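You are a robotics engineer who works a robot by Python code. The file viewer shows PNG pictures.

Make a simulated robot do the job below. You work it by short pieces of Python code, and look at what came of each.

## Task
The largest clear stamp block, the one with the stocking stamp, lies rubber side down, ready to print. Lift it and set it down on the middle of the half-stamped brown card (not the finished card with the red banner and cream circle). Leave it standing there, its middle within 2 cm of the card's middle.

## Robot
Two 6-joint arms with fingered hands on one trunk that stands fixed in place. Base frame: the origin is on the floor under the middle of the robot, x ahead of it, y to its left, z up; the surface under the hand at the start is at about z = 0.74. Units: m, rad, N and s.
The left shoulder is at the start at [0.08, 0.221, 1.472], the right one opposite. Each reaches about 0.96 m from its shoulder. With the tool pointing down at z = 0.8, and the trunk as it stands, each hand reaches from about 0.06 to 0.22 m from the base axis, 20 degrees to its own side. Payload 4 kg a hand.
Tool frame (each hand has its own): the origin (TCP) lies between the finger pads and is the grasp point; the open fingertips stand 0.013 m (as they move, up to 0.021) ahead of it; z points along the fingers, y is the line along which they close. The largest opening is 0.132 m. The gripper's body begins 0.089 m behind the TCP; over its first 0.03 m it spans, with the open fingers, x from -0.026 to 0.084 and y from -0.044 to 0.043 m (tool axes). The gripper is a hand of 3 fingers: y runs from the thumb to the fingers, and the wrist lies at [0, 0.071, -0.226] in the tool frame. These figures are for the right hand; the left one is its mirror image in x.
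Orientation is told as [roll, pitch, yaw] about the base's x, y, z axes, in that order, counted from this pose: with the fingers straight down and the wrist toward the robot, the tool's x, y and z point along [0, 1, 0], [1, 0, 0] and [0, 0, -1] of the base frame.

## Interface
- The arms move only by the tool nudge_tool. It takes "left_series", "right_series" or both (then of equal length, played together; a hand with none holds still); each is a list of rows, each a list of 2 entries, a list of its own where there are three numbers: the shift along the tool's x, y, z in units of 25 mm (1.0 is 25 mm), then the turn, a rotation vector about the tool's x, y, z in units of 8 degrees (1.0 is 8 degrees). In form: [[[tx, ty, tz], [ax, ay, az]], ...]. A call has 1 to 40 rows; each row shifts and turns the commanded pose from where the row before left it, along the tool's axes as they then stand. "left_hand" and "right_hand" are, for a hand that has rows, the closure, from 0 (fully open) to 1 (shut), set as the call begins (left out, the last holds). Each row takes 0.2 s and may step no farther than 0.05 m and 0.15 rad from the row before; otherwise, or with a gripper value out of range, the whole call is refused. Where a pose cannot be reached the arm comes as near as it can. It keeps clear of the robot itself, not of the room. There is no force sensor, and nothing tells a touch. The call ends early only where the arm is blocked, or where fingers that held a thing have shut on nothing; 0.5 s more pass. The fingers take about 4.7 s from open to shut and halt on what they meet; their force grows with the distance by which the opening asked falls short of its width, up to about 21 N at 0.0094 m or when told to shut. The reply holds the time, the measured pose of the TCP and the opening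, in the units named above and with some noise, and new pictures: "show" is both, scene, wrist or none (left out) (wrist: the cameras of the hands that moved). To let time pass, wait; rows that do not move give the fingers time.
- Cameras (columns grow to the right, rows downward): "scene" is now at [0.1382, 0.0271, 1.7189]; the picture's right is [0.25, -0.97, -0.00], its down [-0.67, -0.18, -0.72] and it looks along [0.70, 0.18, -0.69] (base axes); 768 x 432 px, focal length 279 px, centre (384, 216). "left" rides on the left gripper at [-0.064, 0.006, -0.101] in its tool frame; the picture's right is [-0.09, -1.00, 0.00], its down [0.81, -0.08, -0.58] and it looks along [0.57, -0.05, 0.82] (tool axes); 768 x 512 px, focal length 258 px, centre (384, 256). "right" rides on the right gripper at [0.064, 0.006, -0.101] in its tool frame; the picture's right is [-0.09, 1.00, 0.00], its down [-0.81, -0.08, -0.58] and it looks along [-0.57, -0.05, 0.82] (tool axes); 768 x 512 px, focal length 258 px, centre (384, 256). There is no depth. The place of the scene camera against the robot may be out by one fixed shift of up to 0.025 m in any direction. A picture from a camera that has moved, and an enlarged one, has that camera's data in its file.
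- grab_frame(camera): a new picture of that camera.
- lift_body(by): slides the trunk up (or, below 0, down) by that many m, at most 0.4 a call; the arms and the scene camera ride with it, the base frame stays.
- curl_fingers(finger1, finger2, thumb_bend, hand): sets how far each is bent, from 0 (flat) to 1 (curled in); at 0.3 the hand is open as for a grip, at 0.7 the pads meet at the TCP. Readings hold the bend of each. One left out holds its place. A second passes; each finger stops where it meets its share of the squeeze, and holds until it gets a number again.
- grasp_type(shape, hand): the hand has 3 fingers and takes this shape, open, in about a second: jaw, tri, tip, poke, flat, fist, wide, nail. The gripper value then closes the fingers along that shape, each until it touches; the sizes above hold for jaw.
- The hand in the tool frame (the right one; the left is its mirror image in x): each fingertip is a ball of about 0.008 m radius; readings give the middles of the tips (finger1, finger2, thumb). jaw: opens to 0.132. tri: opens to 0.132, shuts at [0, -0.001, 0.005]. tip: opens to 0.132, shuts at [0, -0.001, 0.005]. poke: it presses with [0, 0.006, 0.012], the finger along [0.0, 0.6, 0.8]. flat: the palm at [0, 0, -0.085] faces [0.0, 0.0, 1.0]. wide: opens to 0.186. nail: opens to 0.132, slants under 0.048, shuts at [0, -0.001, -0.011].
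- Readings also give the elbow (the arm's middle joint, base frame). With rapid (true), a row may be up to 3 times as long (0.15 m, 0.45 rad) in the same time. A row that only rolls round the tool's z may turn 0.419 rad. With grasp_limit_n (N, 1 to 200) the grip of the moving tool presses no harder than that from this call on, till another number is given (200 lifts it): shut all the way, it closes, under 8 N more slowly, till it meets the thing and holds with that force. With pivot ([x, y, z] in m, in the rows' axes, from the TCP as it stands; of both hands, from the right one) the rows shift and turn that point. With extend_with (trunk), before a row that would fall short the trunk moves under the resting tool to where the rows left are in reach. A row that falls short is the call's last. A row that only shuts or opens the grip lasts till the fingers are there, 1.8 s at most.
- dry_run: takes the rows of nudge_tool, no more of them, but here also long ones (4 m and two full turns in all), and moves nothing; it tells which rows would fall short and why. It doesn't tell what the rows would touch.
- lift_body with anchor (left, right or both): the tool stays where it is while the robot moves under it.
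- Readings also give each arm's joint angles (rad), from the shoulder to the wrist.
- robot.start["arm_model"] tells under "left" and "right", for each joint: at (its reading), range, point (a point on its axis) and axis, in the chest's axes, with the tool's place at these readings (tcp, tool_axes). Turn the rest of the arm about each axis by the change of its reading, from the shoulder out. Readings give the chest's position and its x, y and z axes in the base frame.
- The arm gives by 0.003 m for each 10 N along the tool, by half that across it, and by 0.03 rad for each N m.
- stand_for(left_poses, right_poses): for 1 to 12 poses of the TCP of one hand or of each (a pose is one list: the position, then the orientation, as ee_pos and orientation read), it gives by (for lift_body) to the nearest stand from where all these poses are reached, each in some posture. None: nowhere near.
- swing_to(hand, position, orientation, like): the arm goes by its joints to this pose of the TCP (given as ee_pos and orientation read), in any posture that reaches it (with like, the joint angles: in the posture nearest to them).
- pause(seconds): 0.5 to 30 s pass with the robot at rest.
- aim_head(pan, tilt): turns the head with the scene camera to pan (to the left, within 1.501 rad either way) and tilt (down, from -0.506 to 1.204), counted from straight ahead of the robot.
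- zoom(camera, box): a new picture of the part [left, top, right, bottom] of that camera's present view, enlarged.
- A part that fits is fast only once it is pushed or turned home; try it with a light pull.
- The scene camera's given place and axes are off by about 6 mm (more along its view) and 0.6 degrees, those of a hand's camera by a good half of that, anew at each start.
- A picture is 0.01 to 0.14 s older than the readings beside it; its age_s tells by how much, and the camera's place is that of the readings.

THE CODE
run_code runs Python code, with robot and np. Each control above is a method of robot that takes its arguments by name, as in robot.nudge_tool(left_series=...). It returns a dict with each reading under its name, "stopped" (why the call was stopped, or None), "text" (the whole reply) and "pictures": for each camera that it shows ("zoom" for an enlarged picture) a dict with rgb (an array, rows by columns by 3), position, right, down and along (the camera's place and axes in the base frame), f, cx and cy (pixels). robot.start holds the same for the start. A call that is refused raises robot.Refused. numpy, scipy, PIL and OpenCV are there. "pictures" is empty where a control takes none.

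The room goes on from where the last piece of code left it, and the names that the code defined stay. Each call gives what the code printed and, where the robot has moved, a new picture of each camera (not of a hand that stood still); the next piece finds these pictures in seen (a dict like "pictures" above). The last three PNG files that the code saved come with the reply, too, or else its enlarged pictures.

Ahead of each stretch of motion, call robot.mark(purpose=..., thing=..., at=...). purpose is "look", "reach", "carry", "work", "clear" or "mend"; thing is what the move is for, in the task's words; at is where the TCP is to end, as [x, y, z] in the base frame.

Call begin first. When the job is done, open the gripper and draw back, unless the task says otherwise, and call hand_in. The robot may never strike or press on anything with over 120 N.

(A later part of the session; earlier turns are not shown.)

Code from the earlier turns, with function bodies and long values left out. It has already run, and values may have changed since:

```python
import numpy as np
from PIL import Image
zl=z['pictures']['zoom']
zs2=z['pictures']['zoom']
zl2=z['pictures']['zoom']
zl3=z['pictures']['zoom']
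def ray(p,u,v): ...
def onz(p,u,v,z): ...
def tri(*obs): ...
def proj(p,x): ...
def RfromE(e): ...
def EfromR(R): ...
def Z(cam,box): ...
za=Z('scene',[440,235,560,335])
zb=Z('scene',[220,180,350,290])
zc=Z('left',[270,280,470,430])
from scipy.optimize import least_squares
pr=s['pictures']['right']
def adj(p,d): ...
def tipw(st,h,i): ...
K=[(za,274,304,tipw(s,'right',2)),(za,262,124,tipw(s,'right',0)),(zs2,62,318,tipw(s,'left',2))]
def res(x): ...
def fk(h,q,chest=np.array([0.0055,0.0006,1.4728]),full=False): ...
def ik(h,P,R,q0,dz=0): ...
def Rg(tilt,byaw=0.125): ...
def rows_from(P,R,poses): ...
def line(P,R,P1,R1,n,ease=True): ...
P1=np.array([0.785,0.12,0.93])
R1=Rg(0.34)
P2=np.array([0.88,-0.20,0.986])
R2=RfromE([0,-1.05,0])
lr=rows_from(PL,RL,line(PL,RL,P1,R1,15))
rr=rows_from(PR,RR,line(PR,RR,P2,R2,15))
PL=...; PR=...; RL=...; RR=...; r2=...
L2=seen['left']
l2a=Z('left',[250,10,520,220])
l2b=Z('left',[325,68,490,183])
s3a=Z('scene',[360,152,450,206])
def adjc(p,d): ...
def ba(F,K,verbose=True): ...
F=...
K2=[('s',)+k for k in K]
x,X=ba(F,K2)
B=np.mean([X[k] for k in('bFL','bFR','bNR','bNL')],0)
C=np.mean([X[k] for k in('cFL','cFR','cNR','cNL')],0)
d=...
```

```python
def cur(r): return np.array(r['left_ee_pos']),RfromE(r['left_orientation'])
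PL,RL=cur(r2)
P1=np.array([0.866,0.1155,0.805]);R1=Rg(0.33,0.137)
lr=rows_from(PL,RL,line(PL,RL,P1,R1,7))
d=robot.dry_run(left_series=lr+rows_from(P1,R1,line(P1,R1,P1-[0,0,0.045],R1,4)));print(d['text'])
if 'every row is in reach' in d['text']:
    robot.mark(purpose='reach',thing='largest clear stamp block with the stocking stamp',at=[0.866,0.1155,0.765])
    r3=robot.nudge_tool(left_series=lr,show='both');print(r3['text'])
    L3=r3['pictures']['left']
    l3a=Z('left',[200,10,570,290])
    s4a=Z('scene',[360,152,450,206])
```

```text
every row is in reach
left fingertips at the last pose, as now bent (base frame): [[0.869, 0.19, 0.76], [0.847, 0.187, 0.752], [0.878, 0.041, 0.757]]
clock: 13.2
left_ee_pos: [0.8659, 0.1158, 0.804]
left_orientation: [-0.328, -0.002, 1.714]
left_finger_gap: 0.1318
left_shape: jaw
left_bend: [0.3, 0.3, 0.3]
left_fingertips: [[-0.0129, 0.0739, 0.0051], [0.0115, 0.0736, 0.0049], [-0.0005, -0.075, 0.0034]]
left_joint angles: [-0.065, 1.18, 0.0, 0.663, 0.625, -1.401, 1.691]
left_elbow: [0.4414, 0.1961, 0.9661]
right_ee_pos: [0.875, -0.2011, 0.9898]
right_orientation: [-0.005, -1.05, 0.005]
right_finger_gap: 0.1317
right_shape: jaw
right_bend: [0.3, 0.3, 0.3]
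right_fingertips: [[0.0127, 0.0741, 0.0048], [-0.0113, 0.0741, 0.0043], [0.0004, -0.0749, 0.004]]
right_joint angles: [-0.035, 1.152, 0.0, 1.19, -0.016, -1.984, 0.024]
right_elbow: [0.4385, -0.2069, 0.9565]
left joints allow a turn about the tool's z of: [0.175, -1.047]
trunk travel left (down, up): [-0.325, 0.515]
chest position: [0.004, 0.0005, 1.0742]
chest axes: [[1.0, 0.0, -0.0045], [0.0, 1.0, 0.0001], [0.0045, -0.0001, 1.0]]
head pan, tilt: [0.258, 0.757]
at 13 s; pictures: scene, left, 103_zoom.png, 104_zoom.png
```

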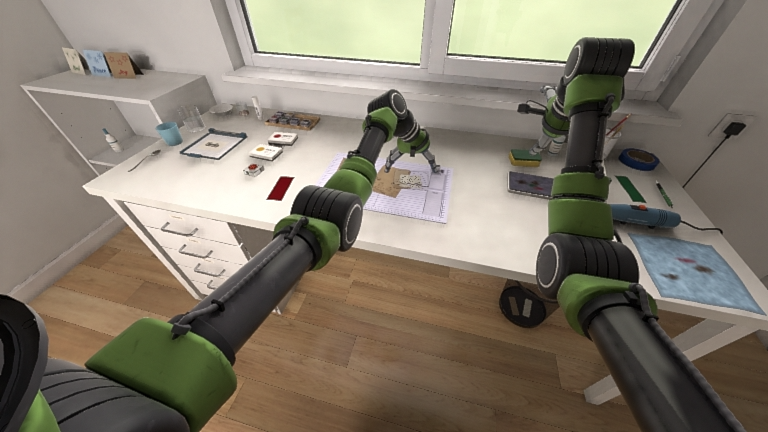

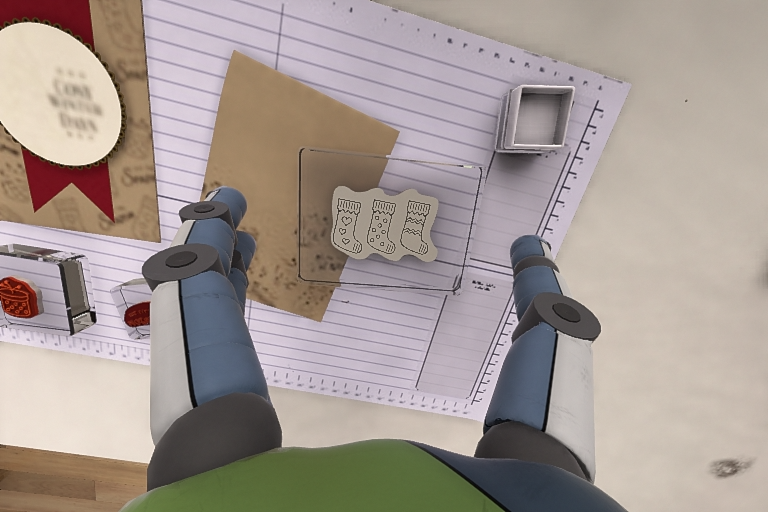

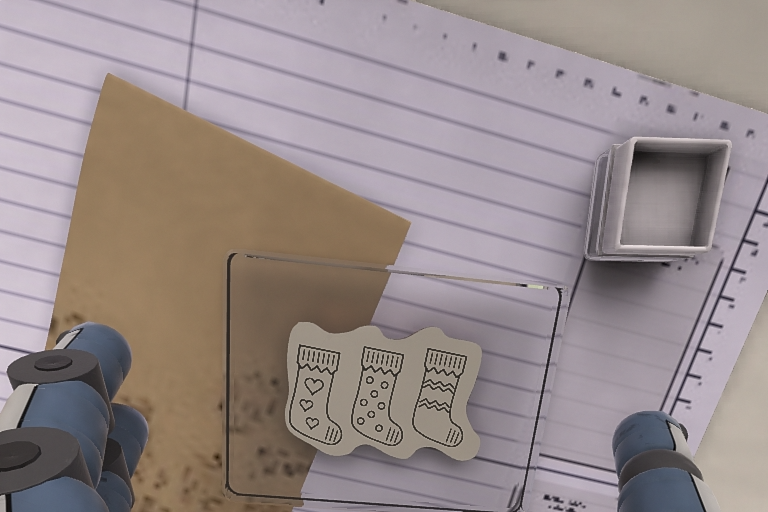

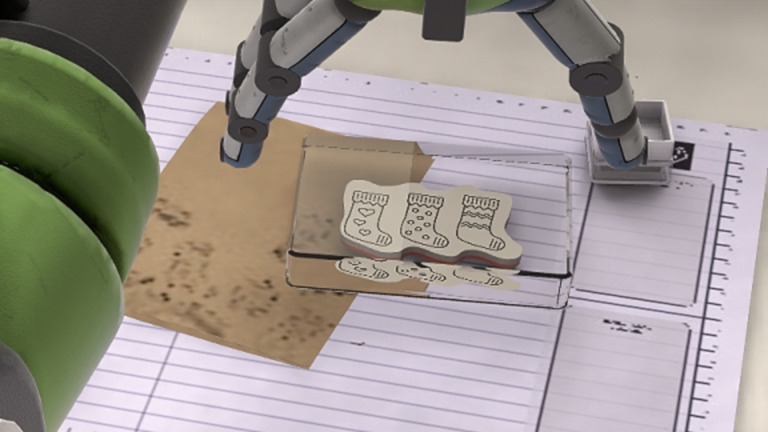

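```python
import copy
F3={k:(list(v[0]),v[1]) for k,v in F.items()}
for n,o in dict(cFL=(l3a,107,72),cFR=(l3a,411,223),cNR=(L3,321.5,321.5),mark=(L3,346,302),fNR=(L3,160.5,242.5),stain=(L3,731,467),
   boxFL=(l3a,631,136),boxFR=(l3a,733,139),bFL=(l3a,226,250),bFR=(l3a,569,286),bNL=(l3a,222,498),bNR=(L3,459,293.5)).items():
    F3[n][0].append(('l',)+o)
K3=[('s',s4a,241,149,tipw(r3,'left',1)),('s',s4a,624,151,tipw(r3,'left',2))]
for i in range(3): print(i,proj(L3,tipw(r3,'left',i)),proj(adjc(L3,x[6:12]),tipw(r3,'left',i)),proj(adjc(s4a,x[:6]),tipw(r3,'left',i)),proj(l3a,tipw(r3,'left',i)))
for KK in (K2,K2+K3):
    x,X=ba(F3,KK)
    B=np.mean([X[k] for k in('bFL','bFR','bNR','bNL')],0);C=np.mean([X[k] for k in('cFL','cFR','cNR','cNL')],0)
    print('block',B,'card',C)
for a,b in(('bFL','bFR'),('bNL','bNR'),('bFL','bNL'),('bFR','bNR'),('cFL','cFR'),('cNL','cNR'),('cFL','cNL'),('cFR','cNR')):
    d=X[a]-X[b];print(a,b,np.linalg.norm(d).round(4),np.arctan2(d[1],d[0]).round(3))
```

```text
0 [221.1794 198.2284] [231.216  201.7422] [252.3078  98.1687] [ 84.4636 344.158 ]
1 [234.9205 245.2974] [243.2452 246.7847] [247.401  147.7238] [109.5909 430.229 ]
2 [538.9014 250.6491] [536.0292 252.5279] [629.858  144.1376] [665.4552 440.0153]
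cost 31.137705533199263 s [ 0.0051  0.0149  0.0094 -0.0056  0.0083  0.0047] l [-0.0015 -0.002  -0.0067 -0.0067  0.0018 -0.004 ] table 0.7422722208347378 mat 0.7463382298699686 0.003415630719934388
sFL [0.7998 0.5537 0.7423]
sFR [0.8087 0.5033 0.7422]
sNR [0.6858 0.4845 0.7422]
sNL [0.6778 0.5347 0.7424]
stain [ 0.6991 -0.2958  0.7423]
cNR [0.7803 0.1466 0.7462]
cFR [0.9265 0.1209 0.7464]
cFL [0.9457 0.2251 0.7469]
cNL [0.8003 0.2511 0.7463]
mark [0.8008 0.1313 0.7459]
fNR [0.8179 0.2663 0.7463]
matNR [ 0.7107 -0.0141  0.7464]
boxFL [0.9618 0.0638 0.7659]
boxFR [0.9692 0.0326 0.765 ]
bFL [0.9019 0.1761 0.7673]
bFR [0.9174 0.067  0.7665]
bNR [0.835  0.0551 0.7659]
bNL [0.819  0.1652 0.7677]
bNLb [0.8181 0.1646 0.7535]
bNRb [0.8353 0.0547 0.7504]
block [0.8683 0.1159 0.7669] card [0.8632 0.1859 0.7464]
cost 32.13737731519669 s [ 0.0054  0.0149  0.0089 -0.0054  0.008   0.0046] l [-0.0015 -0.0019 -0.007  -0.0068  0.0019 -0.0042] table 0.7425542093644835 mat 0.7466138321239527 0.002496573227987052
sFL [0.7995 0.5537 0.7425]
sFR [0.8085 0.5033 0.7425]
sNR [0.6856 0.4845 0.7424]
sNL [0.6776 0.5347 0.7427]
stain [ 0.6991 -0.2959  0.7426]
cNR [0.7802 0.1466 0.7464]
cFR [0.9264 0.1209 0.7467]
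cFL [0.9456 0.2251 0.7471]
cNL [0.8002 0.2511 0.7466]
mark [0.8007 0.1312 0.7462]
fNR [0.8178 0.2663 0.7466]
matNR [ 0.7106 -0.0142  0.7467]
boxFL [0.9618 0.0638 0.7662]
boxFR [0.9691 0.0325 0.7653]
bFL [0.9018 0.1761 0.7676]
bFR [0.9173 0.067  0.7668]
bNR [0.8349 0.055  0.7662]
bNL [0.8189 0.1652 0.768 ]
bNLb [0.818  0.1646 0.7539]
bNRb [0.8352 0.0546 0.7507]
block [0.8682 0.1158 0.7672] card [0.8631 0.1859 0.7467]
bFL bFR 0.1102 1.712
bNL bNR 0.1113 1.715
bFL bNL 0.0837 0.131
bFR bNR 0.0832 0.145
cFL cFR 0.106 1.389
cNL cNR 0.1064 1.382
cFL cNL 0.1477 -0.177
cFR cNR 0.1485 -0.174
at 13 s; pictures: none, as the robot has not moved
```

```python
PL,RL=cur(r3)
RL=R1
PG=np.array([0.8655,0.1158,0.768])
lr=rows_from(PL,RL,line(PL,RL,PG,R1,4))
robot.mark(purpose='reach',thing='largest clear stamp block with the stocking stamp',at=list(PG))
r4=robot.nudge_tool(left_series=lr,show='both');print(r4['text'][:420],r4['stopped'])
s5a=Z('scene',[360,152,450,206])
```

```text
clock: 14.4
left_ee_pos: [0.8668, 0.1128, 0.7691]
left_orientation: [-0.328, -0.002, 1.714]
left_finger_gap: 0.1318
left_shape: jaw
left_bend: [0.3, 0.3, 0.3]
left_fingertips: [[-0.0129, 0.0739, 0.0051], [0.0115, 0.0736, 0.0049], [-0.0005, -0.075, 0.0034]]
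left_joint angles: [-0.068, 1.162, 0.0, 0.597, 0.634, -1.332, 1.644]
left_elbow: [0.4383, 0.2001, 0.9629]
right_ee_pos: [0.875, -0.2011, 0.9898]
right_orientation: None
at 14 s; pictures: scene, left, 107_zoom.png
```

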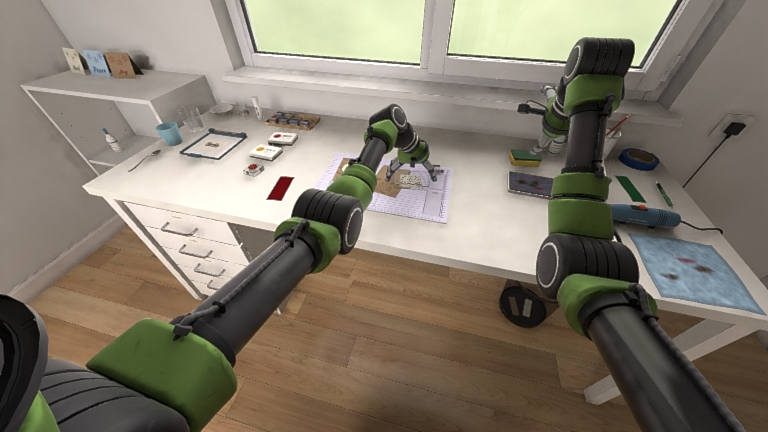

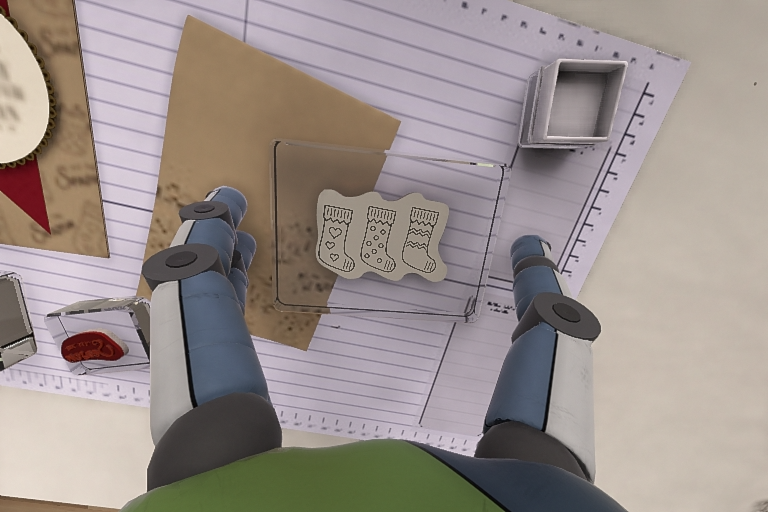

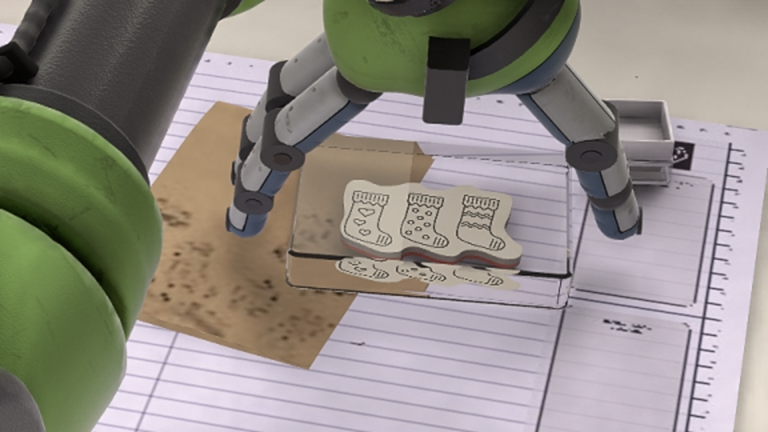

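```python
L4=r4['pictures']['left']
a=adjc(L4,x[6:12]);b=adjc(s5a,x[:6])
print('thumb',tri((a,530.5,251),(b,620,221)),tipw(r4,'left',2))
print('f2',tri((a,238,247),(b,246,219)),tipw(r4,'left',1))
print('FL',tri((a,271,139),(b,303,136)),'FR',tri((a,512,164),(b,571,153)))
print('NL',tri((a,272,311),(b,286,251)),'NR',tri((a,477,323),(b,573,275)))
print('cNR',tri((a,307,351),(b,310,369)),'cFL',tri((a,187,14),(b,217,100)))
```

```text
thumb (array([0.8804, 0.0409, 0.7641]), [0.0005, 0.0005]) [0.8791 0.0388 0.7659]
f2 (array([0.8474, 0.1886, 0.7616]), [0.0005, 0.0005]) [0.8471 0.1843 0.7609]
FL (array([0.9026, 0.1768, 0.7667]), [0.0003, 0.0003]) FR (array([0.9185, 0.0668, 0.7663]), [0.0003, 0.0003])
NL (array([0.8197, 0.1654, 0.77  ]), [0.0, 0.0]) NR (array([0.8354, 0.055 , 0.7674]), [0.0004, 0.0004])
cNR (array([0.7802, 0.1467, 0.7462]), [0.0004, 0.0004]) cFL (array([0.9458, 0.2252, 0.7489]), [0.0, 0.0])
at 14 s; pictures: none, as the robot has not moved
```

```python
PL,_=cur(r4)
lr=rows_from(PL,R1,[(PL+[0,0,-0.0015],R1)])+[[[0,0,0],[0,0,0]]]*5
robot.mark(purpose='reach',thing='largest clear stamp block with the stocking stamp',at=list(PL+[0,0,-0.0015]))
r5=robot.nudge_tool(left_series=lr,left_hand=1.0,grasp_limit_n=14,show='both');print(r5['text'][:420],r5['stopped'])
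s6a=Z('scene',[360,152,450,206])
```

```text
clock: 16.9
left_ee_pos: [0.866, 0.1155, 0.7675]
left_orientation: [-0.328, -0.004, 1.714]
left_finger_gap: 0.109
left_shape: jaw
left_bend: [0.38, 0.38, 0.37]
left_fingertips: [[-0.0113, 0.0612, 0.0064], [0.0122, 0.0613, 0.0061], [-0.0004, -0.0635, 0.0037]]
left_joint angles: [-0.066, 1.152, 0.0, 0.611, 0.634, -1.337, 1.644]
left_elbow: [0.4383, 0.1971, 0.9574]
right_ee_pos: [0.8751, -0.2011, 0.9897]
right_orientati None
at 17 s; pictures: scene, left, 110_zoom.png
```

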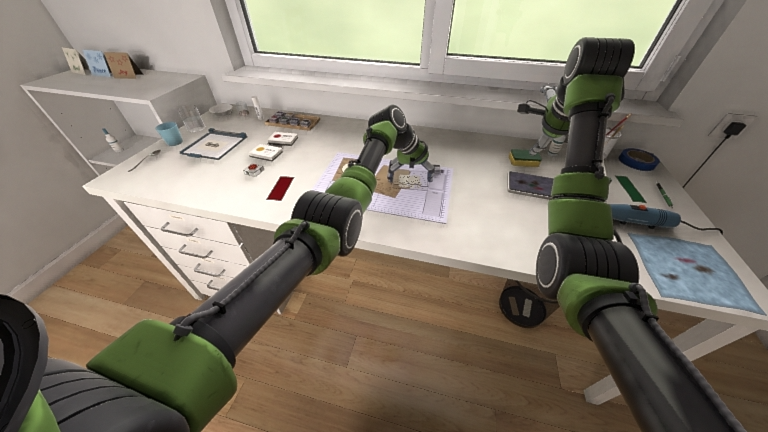

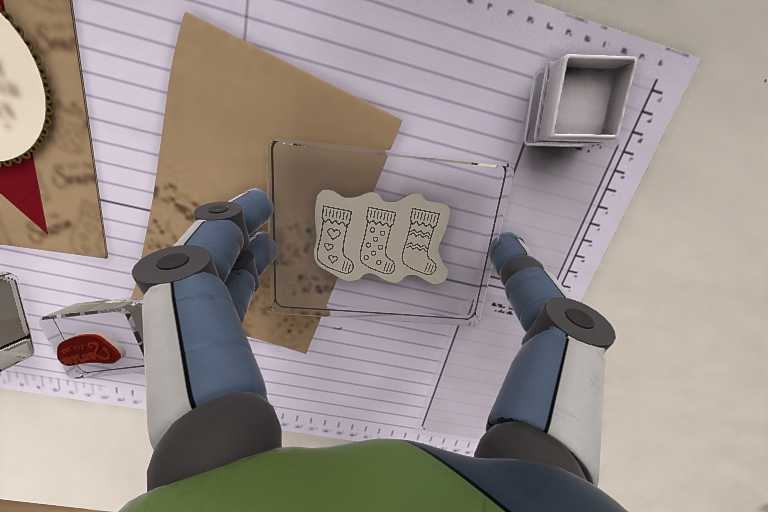

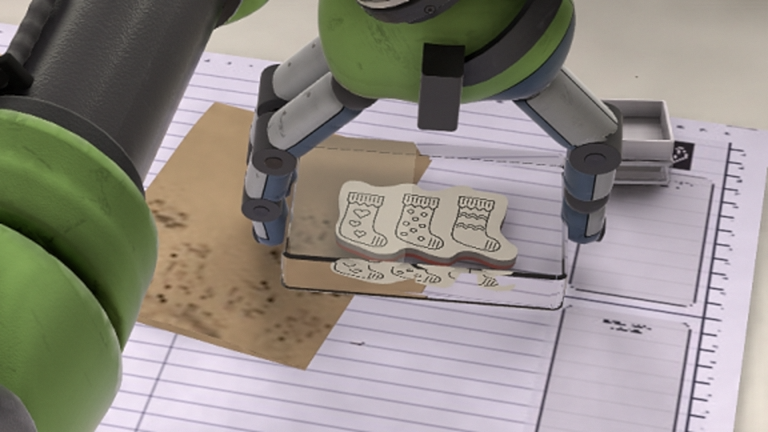

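```python
L5=r5['pictures']['left']
l5a=Z('left',[225,120,555,340])
a=adjc(L5,x[6:12]);b=adjc(s6a,x[:6])
for i in range(3):print(tipw(r5,'left',i),proj(b,tipw(r5,'left',i)),proj(adjc(l5a,x[6:12]),tipw(r5,'left',i)))
print('NL',tri((a,271,313),(b,281,252)),'NR',tri((a,478,326),(b,567,277)))
print('thumb',tri((a,508,248),(b,586,225)),'f2',tri((a,263,247),(b,269,228)))
```

```text
[0.8699 0.1779 0.7653] [283.3777 183.1153] [ 86.7108 205.3011]
[0.8478 0.1748 0.758 ] [278.0464 230.2305] [103.8206 301.9745]
[0.8766 0.0529 0.7639] [590.0589 221.8509] [667.6147 307.887 ]
NL (array([0.8186, 0.1667, 0.7699]), [0.0005, 0.0005]) NR (array([0.8337, 0.0571, 0.7673]), [0.0004, 0.0004])
thumb (array([0.8779, 0.0543, 0.7611]), [0.0001, 0.0001]) f2 (array([0.8484, 0.1786, 0.7579]), [0.0002, 0.0002])
at 17 s; pictures: 112_zoom.png
```

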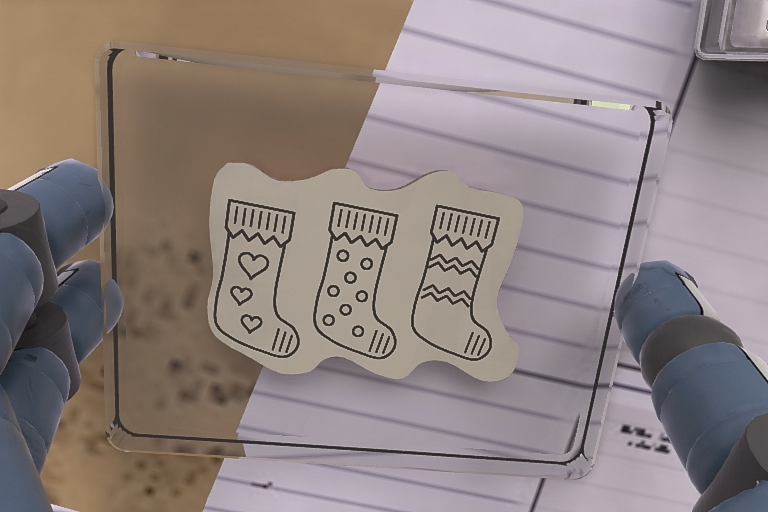

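```python
PG,_=cur(r5)
lr=rows_from(PG,R1,line(PG,R1,PG+[0,0,0.03],R1,5))
robot.mark(purpose='carry',thing='largest clear stamp block, to the middle of the half-stamped brown card',at=[0.861,0.186,0.767])
r6=robot.nudge_tool(left_series=lr,show='both');print(r6['text'][:420],r6['stopped'])
s7a=Z('scene',[360,152,450,206])
l6a=Z('left',[225,120,555,340])
```

```text
clock: 18.4
left_ee_pos: [0.8667, 0.1143, 0.7975]
left_orientation: [-0.328, -0.002, 1.714]
left_finger_gap: 0.109
left_shape: jaw
left_bend: [0.38, 0.38, 0.37]
left_fingertips: [[-0.0113, 0.0612, 0.0064], [0.0122, 0.0613, 0.0061], [-0.0004, -0.0635, 0.0037]]
left_joint angles: [-0.066, 1.178, 0.0, 0.648, 0.627, -1.388, 1.681]
left_elbow: [0.4398, 0.197, 0.9632]
right_ee_pos: [0.8751, -0.2011, 0.9897]
right_orientati None
at 18 s; pictures: scene, left, 114_zoom.png, 115_zoom.png
```

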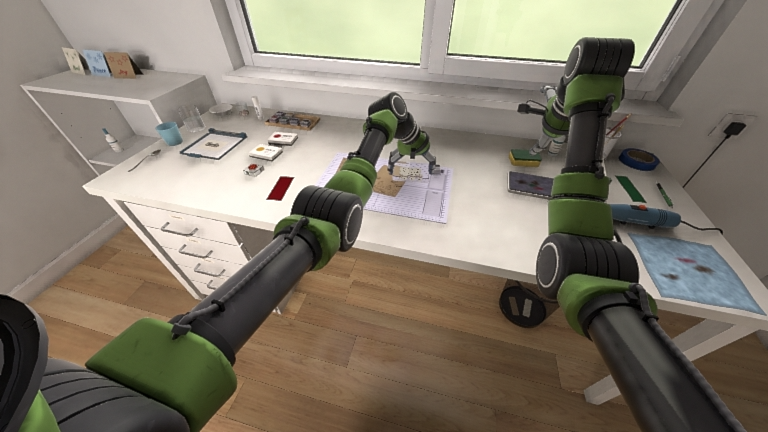

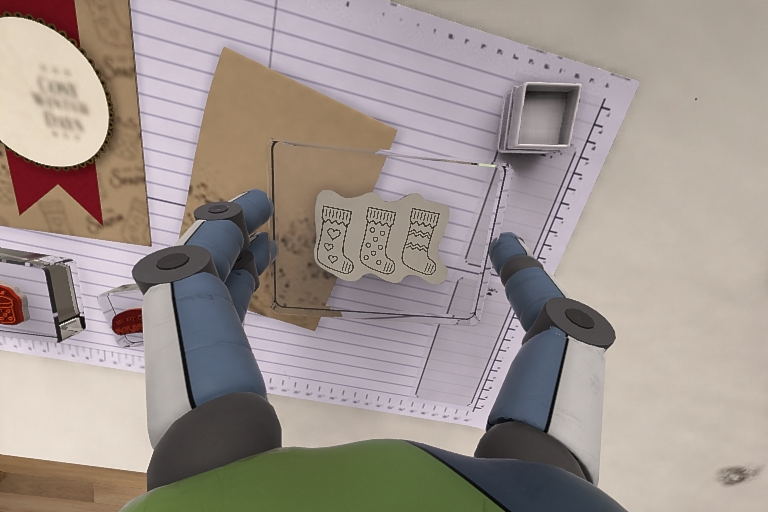

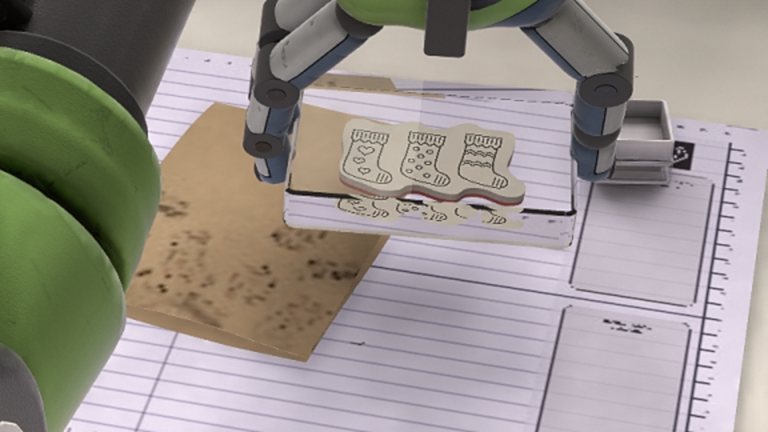

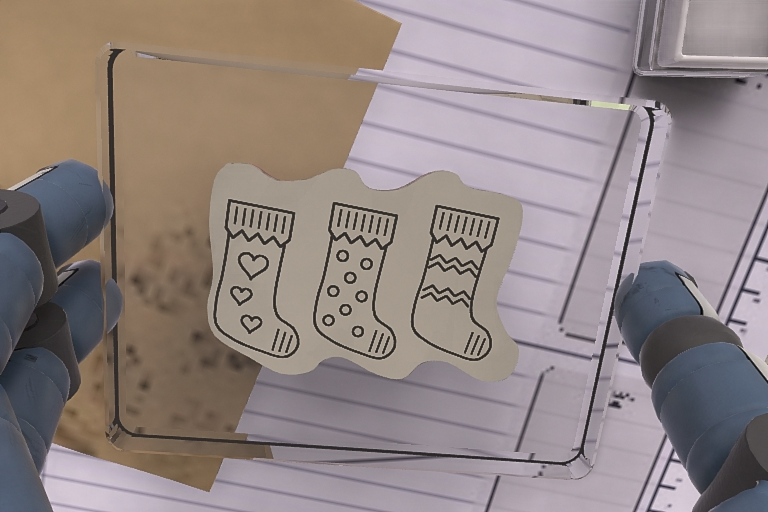

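```python
s8a=Z('scene',[365,160,425,205])
l7=robot.grab_frame(camera='left')['pictures']['left']
l7a=Z('left',[215,250,395,370])
L6=r6['pictures']['left']
a=adjc(L6,x[6:12])
for n,uv in dict(cFL=(224,46),cFR=(398,129),cNR=(315,330.5),fNR=(152,246)).items():print(n,onz(a,*uv,0.7466),X[n])
print(tri((a,315,330.5),(adjc(s7a,x[:6]),308,361)),tri((a,224,46),(adjc(s7a,x[:6]),215,101)))
```

```text
cFL [0.9462 0.2275 0.7466] [0.9456 0.2251 0.7471]
cFR [0.9284 0.1225 0.7466] [0.9264 0.1209 0.7467]
cNR [0.7772 0.1496 0.7466] [0.7802 0.1466 0.7464]
fNR [0.8186 0.2674 0.7466] [0.8178 0.2663 0.7466]
(array([0.7799, 0.1481, 0.7502]), [0.0011, 0.0011]) (array([0.9456, 0.2262, 0.7484]), [0.0002, 0.0002])
at 18 s; pictures: 117_zoom.png, 119_zoom.png
```

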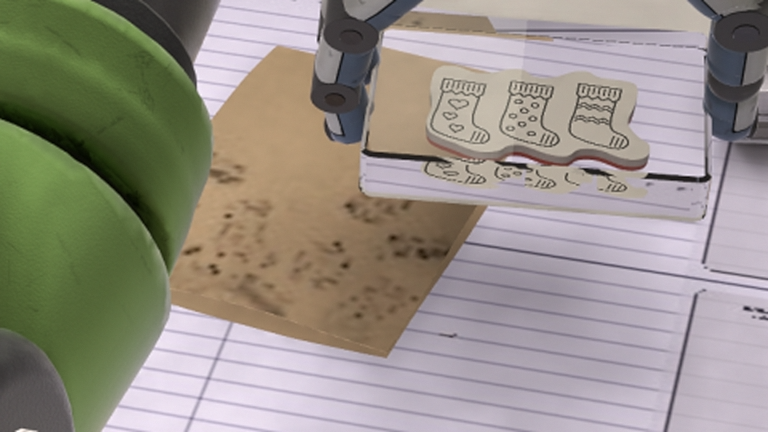

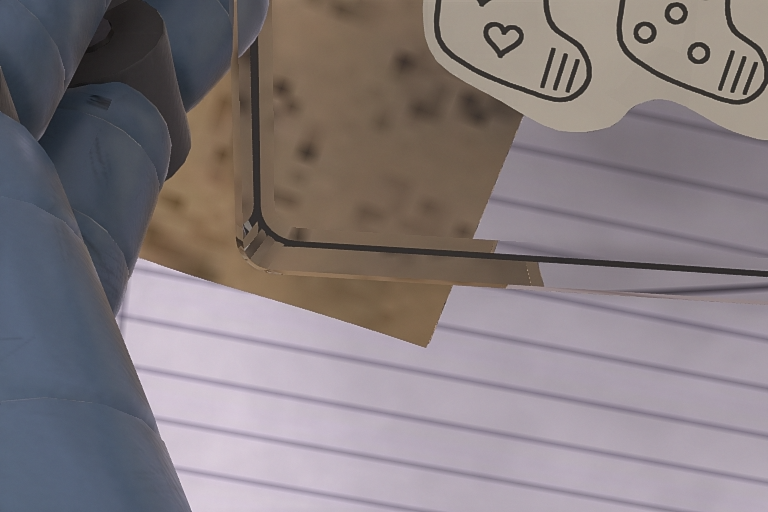

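```python
s9a=Z('scene',[360,152,450,206])
def crop(p,b,k=2): 
    im=Image.fromarray(p['rgb']).crop(b);return im.resize((im.width*k,im.height*k),Image.LANCZOS)
ims=[crop(p,(100,80,450,390)) for p in(s6a,s9a)]
W=Image.new('RGB',(1400,620));W.paste(ims[0],(0,0));W.paste(ims[1],(700,0));W.save('cmp.png')
l8a=Z('left',[150,30,450,345]);Image.fromarray(l8a['rgb']).resize((1344,896),Image.LANCZOS).save('l8.png')
```

```text
at 18 s; pictures: cmp.png, l8.png
```

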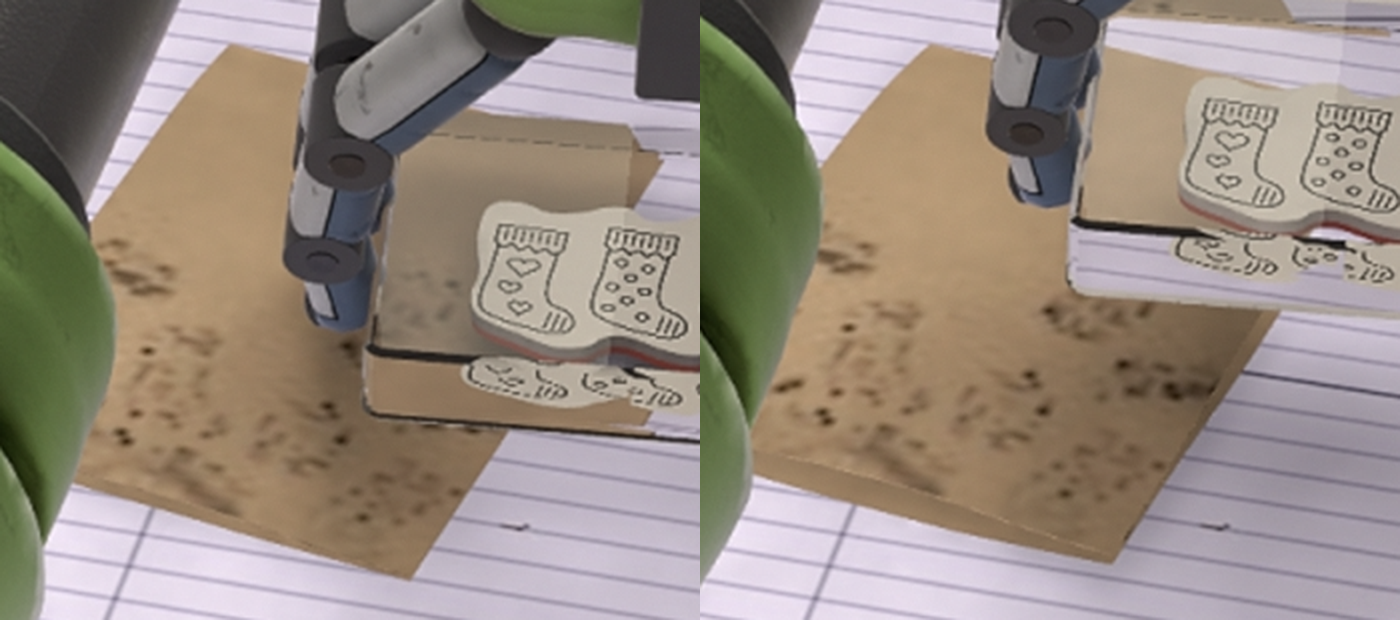

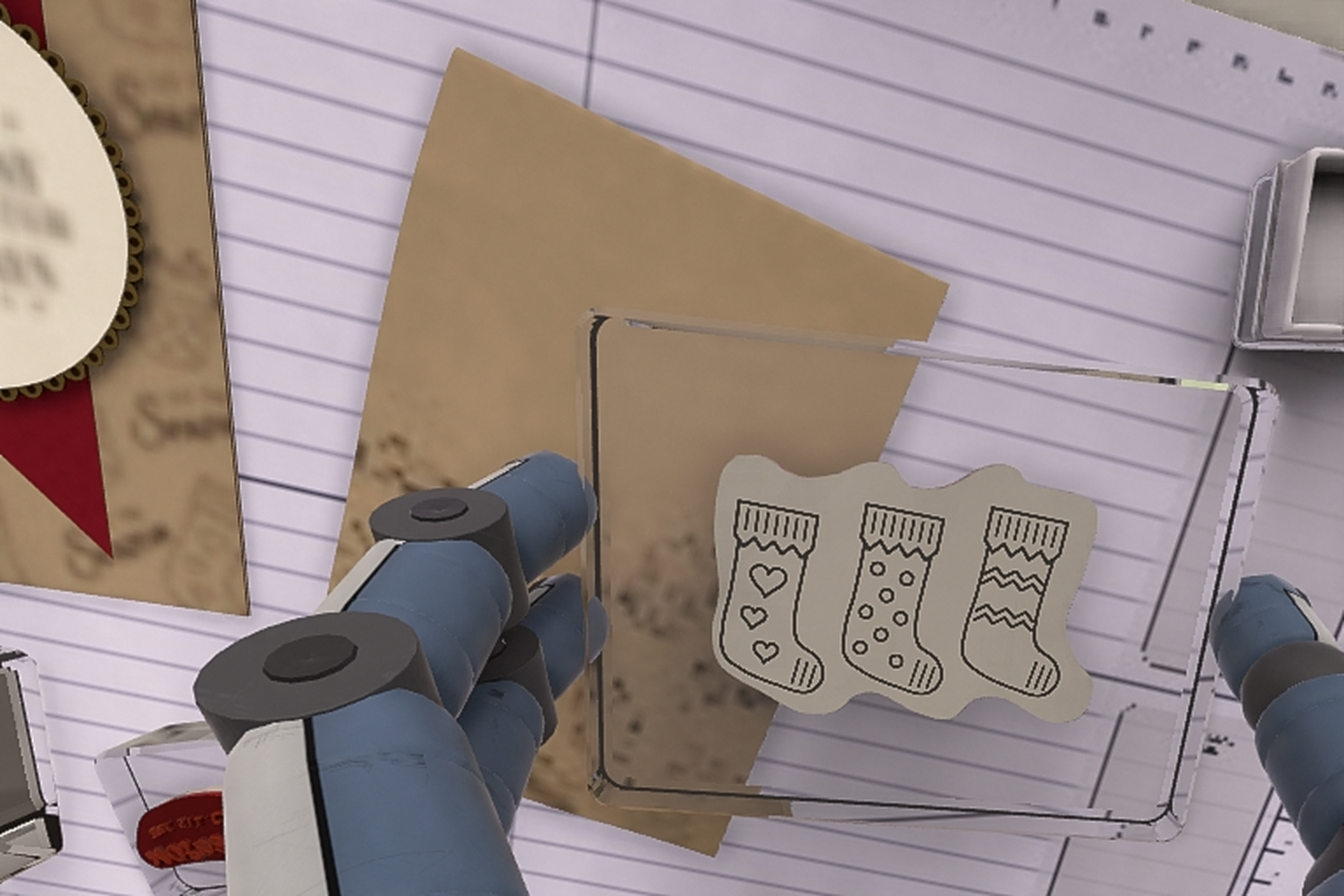

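```python
a=adjc(l2a,x[6:12])
sb=[onz(a,*uv,0.76) for uv in((2,397),(125,388),(142,472))];print('small block',sb)
PL,_=cur(r6)
T=np.array([0.8618,0.1852,0.7745])
pts=[PL+[-0.0005,0.008,0.001],PL+[-0.0015,0.024,0.002],PL+[-0.003,0.043,0.001],[0.8625,0.174,0.796],[0.862,0.183,0.791],[T[0],T[1],0.784],[T[0],T[1],0.778],T]
lr=rows_from(PL,R1,[(np.array(p),R1) for p in pts])
d=robot.dry_run(left_series=lr);print(d['text'])
if 'every row is in reach' in d['text'] and max(p[0] for p in sb)<0.808:
    robot.mark(purpose='carry',thing='largest clear stamp block, to the middle of the half-stamped brown card',at=[0.862,0.185,0.768])
    r7=robot.nudge_tool(left_series=lr,show='both');print(r7['text'][:420],r7['stopped'])
    s10=Z('scene',[345,152,435,206])
    l9a=Z('left',[225,120,555,340])
```

```text
small block [array([0.7853, 0.2881, 0.76  ]), array([0.8006, 0.2364, 0.76  ]), array([0.7659, 0.2251, 0.76  ])]
every row is in reach
left fingertips at the last pose, as now bent (base frame): [[0.866, 0.248, 0.773], [0.843, 0.245, 0.765], [0.871, 0.124, 0.771]]
clock: 21.0
left_ee_pos: [0.8614, 0.1855, 0.7753]
left_orientation: [-0.328, -0.002, 1.714]
left_finger_gap: 0.109
left_shape: jaw
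left_bend: [0.38, 0.38, 0.37]
left_fingertips: [[-0.0113, 0.0612, 0.0064], [0.0122, 0.0613, 0.0061], [-0.0004, -0.0635, 0.0037]]
left_joint angles: [0.033, 1.122, 0.0, 0.696, 0.663, -1.44, 1.599]
left_elbow: [0.4344, 0.2348, 0.9459]
right_ee_pos: [0.8751, -0.2008, 0.9897]
right_orientatio None
at 21 s; pictures: scene, left, 124_zoom.png, 125_zoom.png
```

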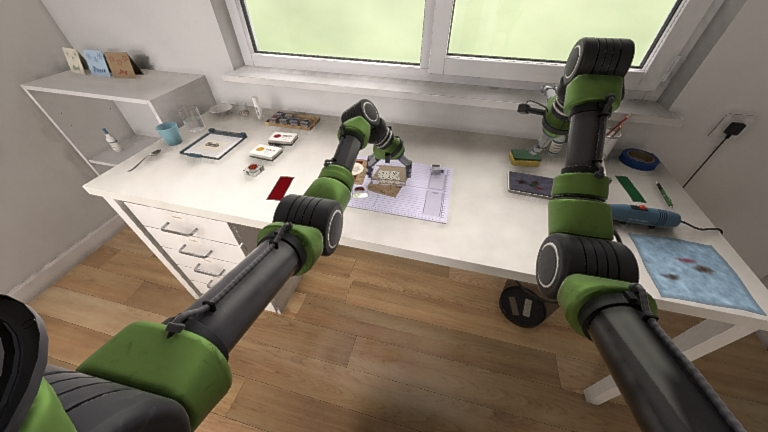

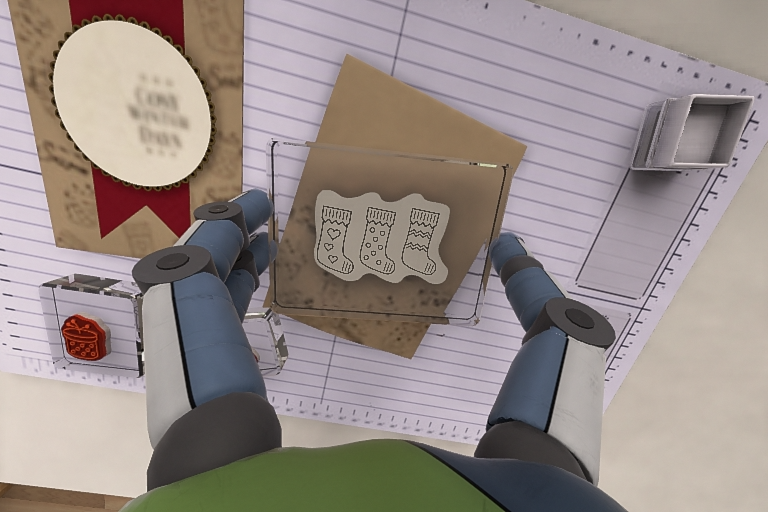

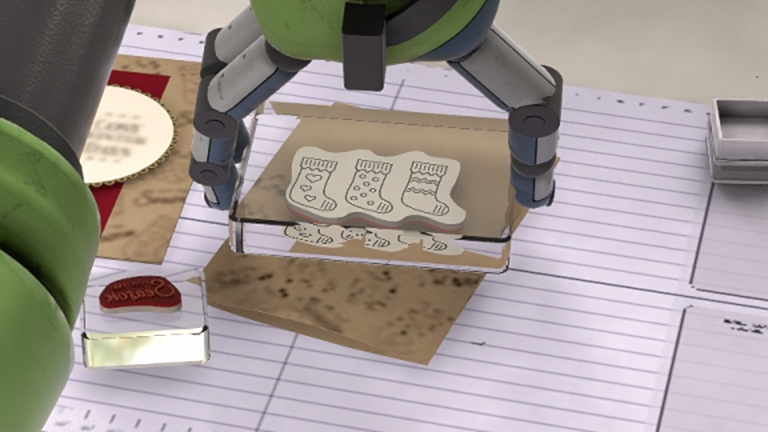

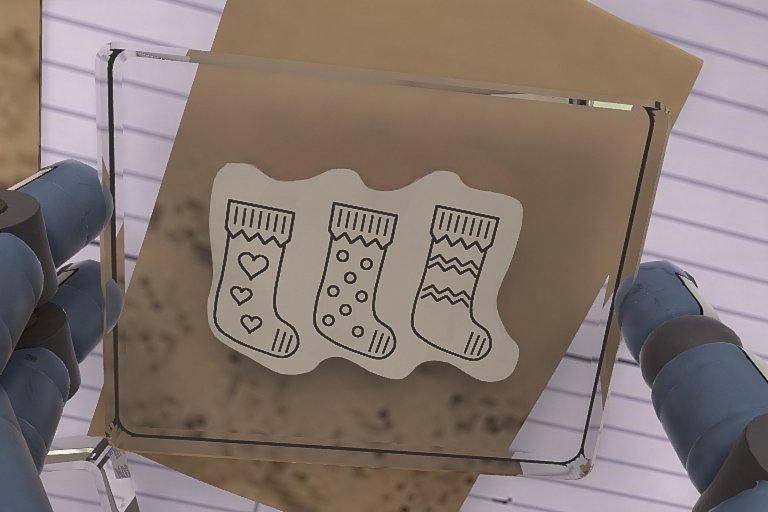

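```python
PL,_=cur(r7)
lr=rows_from(PL,R1,line(PL,R1,PL-[0,0,0.0072],R1,3,False))
r8=robot.nudge_tool(left_series=lr,show='both');print(r8['text'][:420],r8['stopped'])
s11=Z('scene',[345,152,435,206])
l10a=Z('left',[225,120,555,340])
```

```text
clock: 22.0
left_ee_pos: [0.8613, 0.1853, 0.7682]
left_orientation: [-0.328, -0.002, 1.714]
left_finger_gap: 0.109
left_shape: jaw
left_bend: [0.38, 0.38, 0.37]
left_fingertips: [[-0.0113, 0.0612, 0.0064], [0.0122, 0.0613, 0.0061], [-0.0004, -0.0635, 0.0037]]
left_joint angles: [0.033, 1.119, 0.0, 0.686, 0.665, -1.428, 1.59]
left_elbow: [0.4343, 0.2327, 0.9452]
right_ee_pos: [0.8751, -0.2008, 0.9897]
right_orientatio None
at 22 s; pictures: scene, left, 128_zoom.png, 129_zoom.png
```

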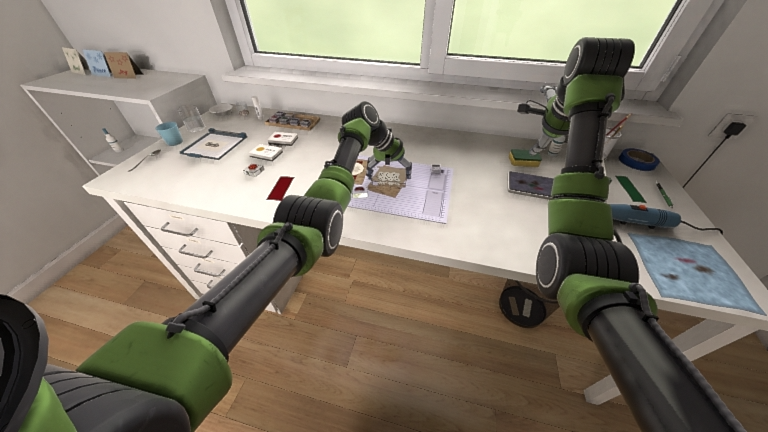

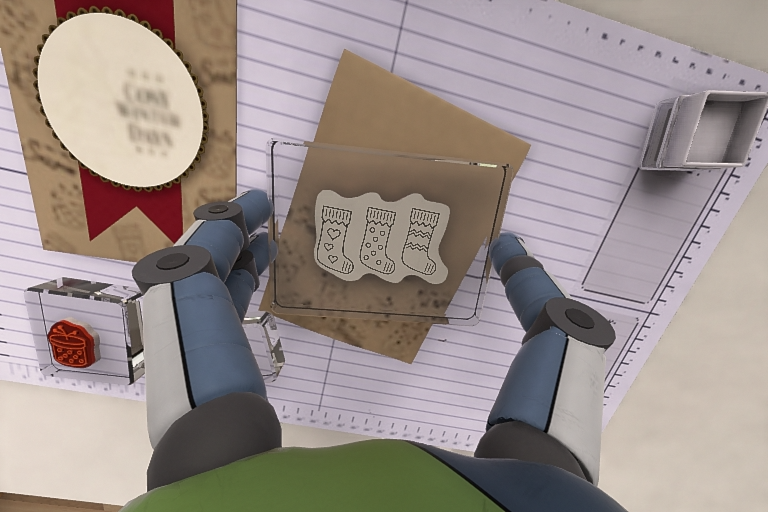

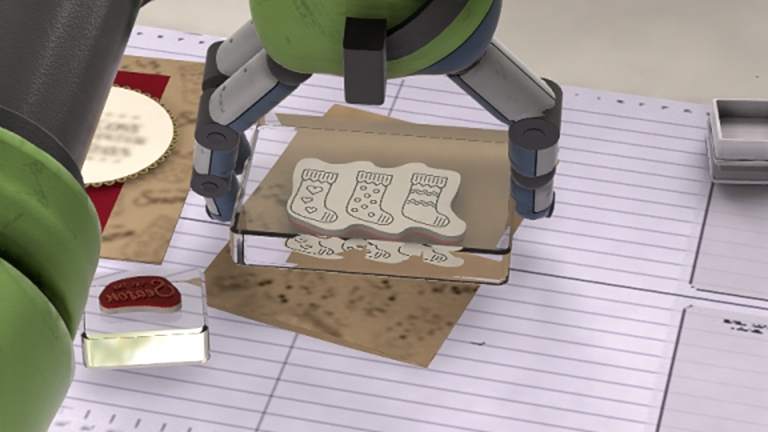

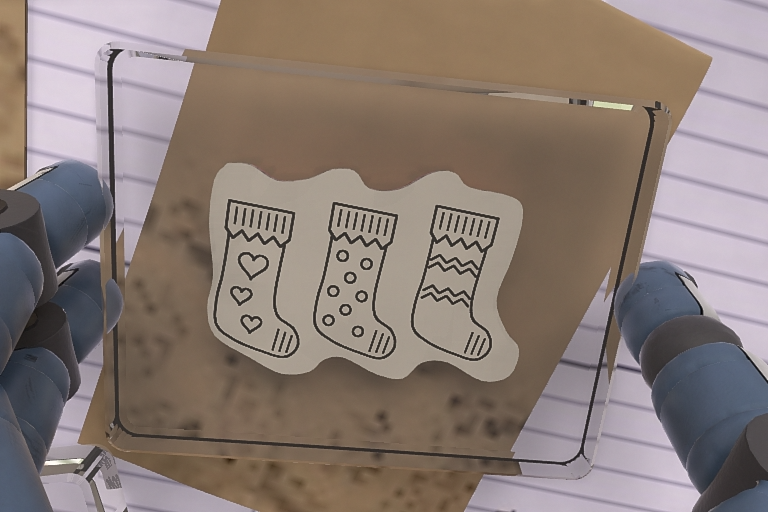

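```python
PL,_=cur(r8)
E=np.array([0.815,0.183,0.89])
robot.mark(purpose='clear',thing='largest clear stamp block',at=list(E))
r9=robot.nudge_tool(left_series=[[[0,0,0],[0,0,0]]],left_hand=0.0);print(r9['left_finger_gap'],r9['stopped'])
if r9['left_finger_gap']>0.125:
    pts=[PL+[0,0,0.008],PL+[-0.002,0,0.024],PL+[-0.009,0,0.048],PL+[-0.022,-0.001,0.078],PL+[-0.037,-0.002,0.105],E]
    r10=robot.nudge_tool(left_series=rows_from(PL,R1,[(p,R1) for p in pts]),show='both');print(r10['text'][:300],r10['stopped'])
    s12=Z('scene',[345,152,435,206])
    l11a=Z('left',[260,50,530,230])
```

```text
0.1322 None
clock: 25.0
left_ee_pos: [0.8149, 0.1833, 0.8897]
left_orientation: [-0.328, -0.002, 1.714]
left_finger_gap: 0.1322
left_shape: jaw
left_bend: [0.3, 0.3, 0.28]
left_fingertips: [[-0.0116, 0.0739, 0.0046], [0.0118, 0.0743, 0.0058], [-0.0001, -0.0748, 0.0037]]
left_joint angles: [0.035, 1.091, 0.0, 1. None
at 25 s; pictures: scene, left, 133_zoom.png, 134_zoom.png
```

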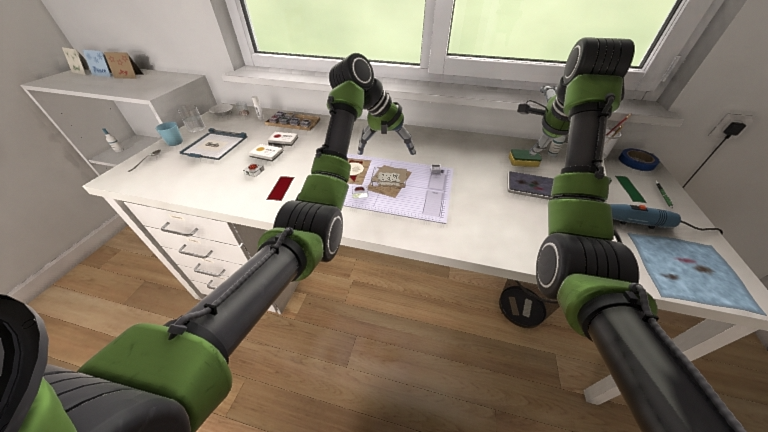

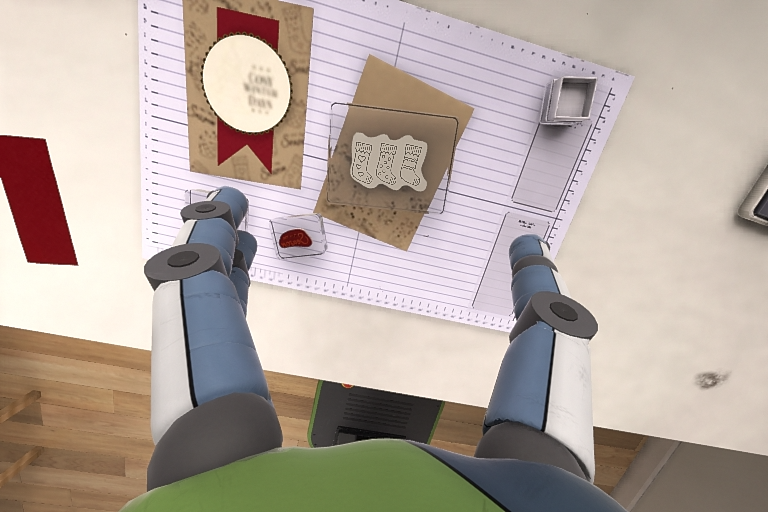

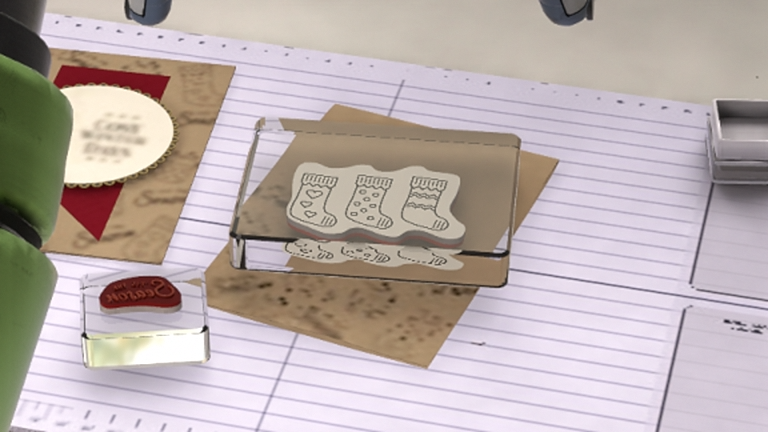

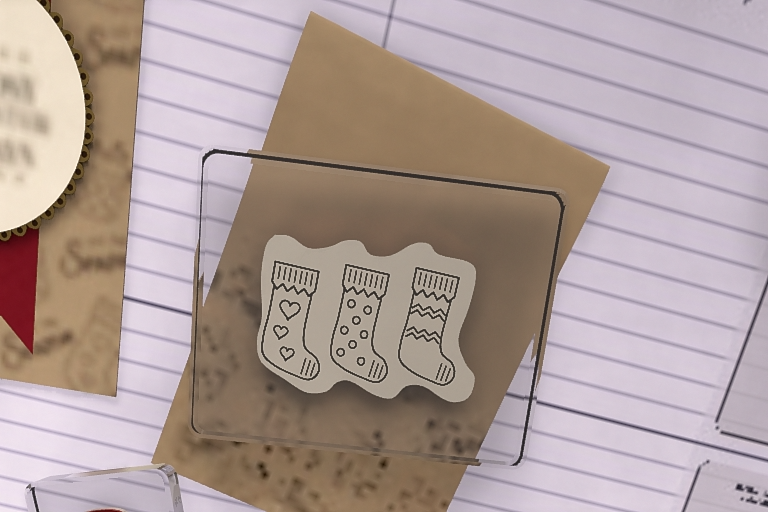

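```python
a=adjc(l11a,x[6:12]);A=adjc(r10['pictures']['left'],x[6:12]);b=adjc(s12,x[:6])
bc=[tri((a,*u),(b,*v))[0] for u,v in(((201,143),(258,117)),((570,186),(522,135)),((526,470),(510,253)),((187,435),(229,234)))]
cc=[onz(a,310,11,.7466),onz(a,610,168,.7466),onz(A,408,251,.7466),onz(a,150,466,.7466)]
print(bc,cc,np.mean(bc,0),np.mean(cc,0),np.linalg.norm((np.mean(bc,0)-np.mean(cc,0))[:2]))
```

```text
[array([0.8971, 0.2477, 0.768 ]), array([0.9129, 0.1379, 0.7666]), array([0.8283, 0.1265, 0.7698]), array([0.8138, 0.2367, 0.7695])] [array([0.9445, 0.2266, 0.7466]), array([0.9261, 0.123 , 0.7466]), array([0.7809, 0.1477, 0.7466]), array([0.7969, 0.2522, 0.7466])] [0.863  0.1872 0.7685] [0.8621 0.1874 0.7466] 0.0009437176343336124
at 25 s; pictures: none, as the robot has not moved
```

Request:
hand_in()

```text
Handed in.
```

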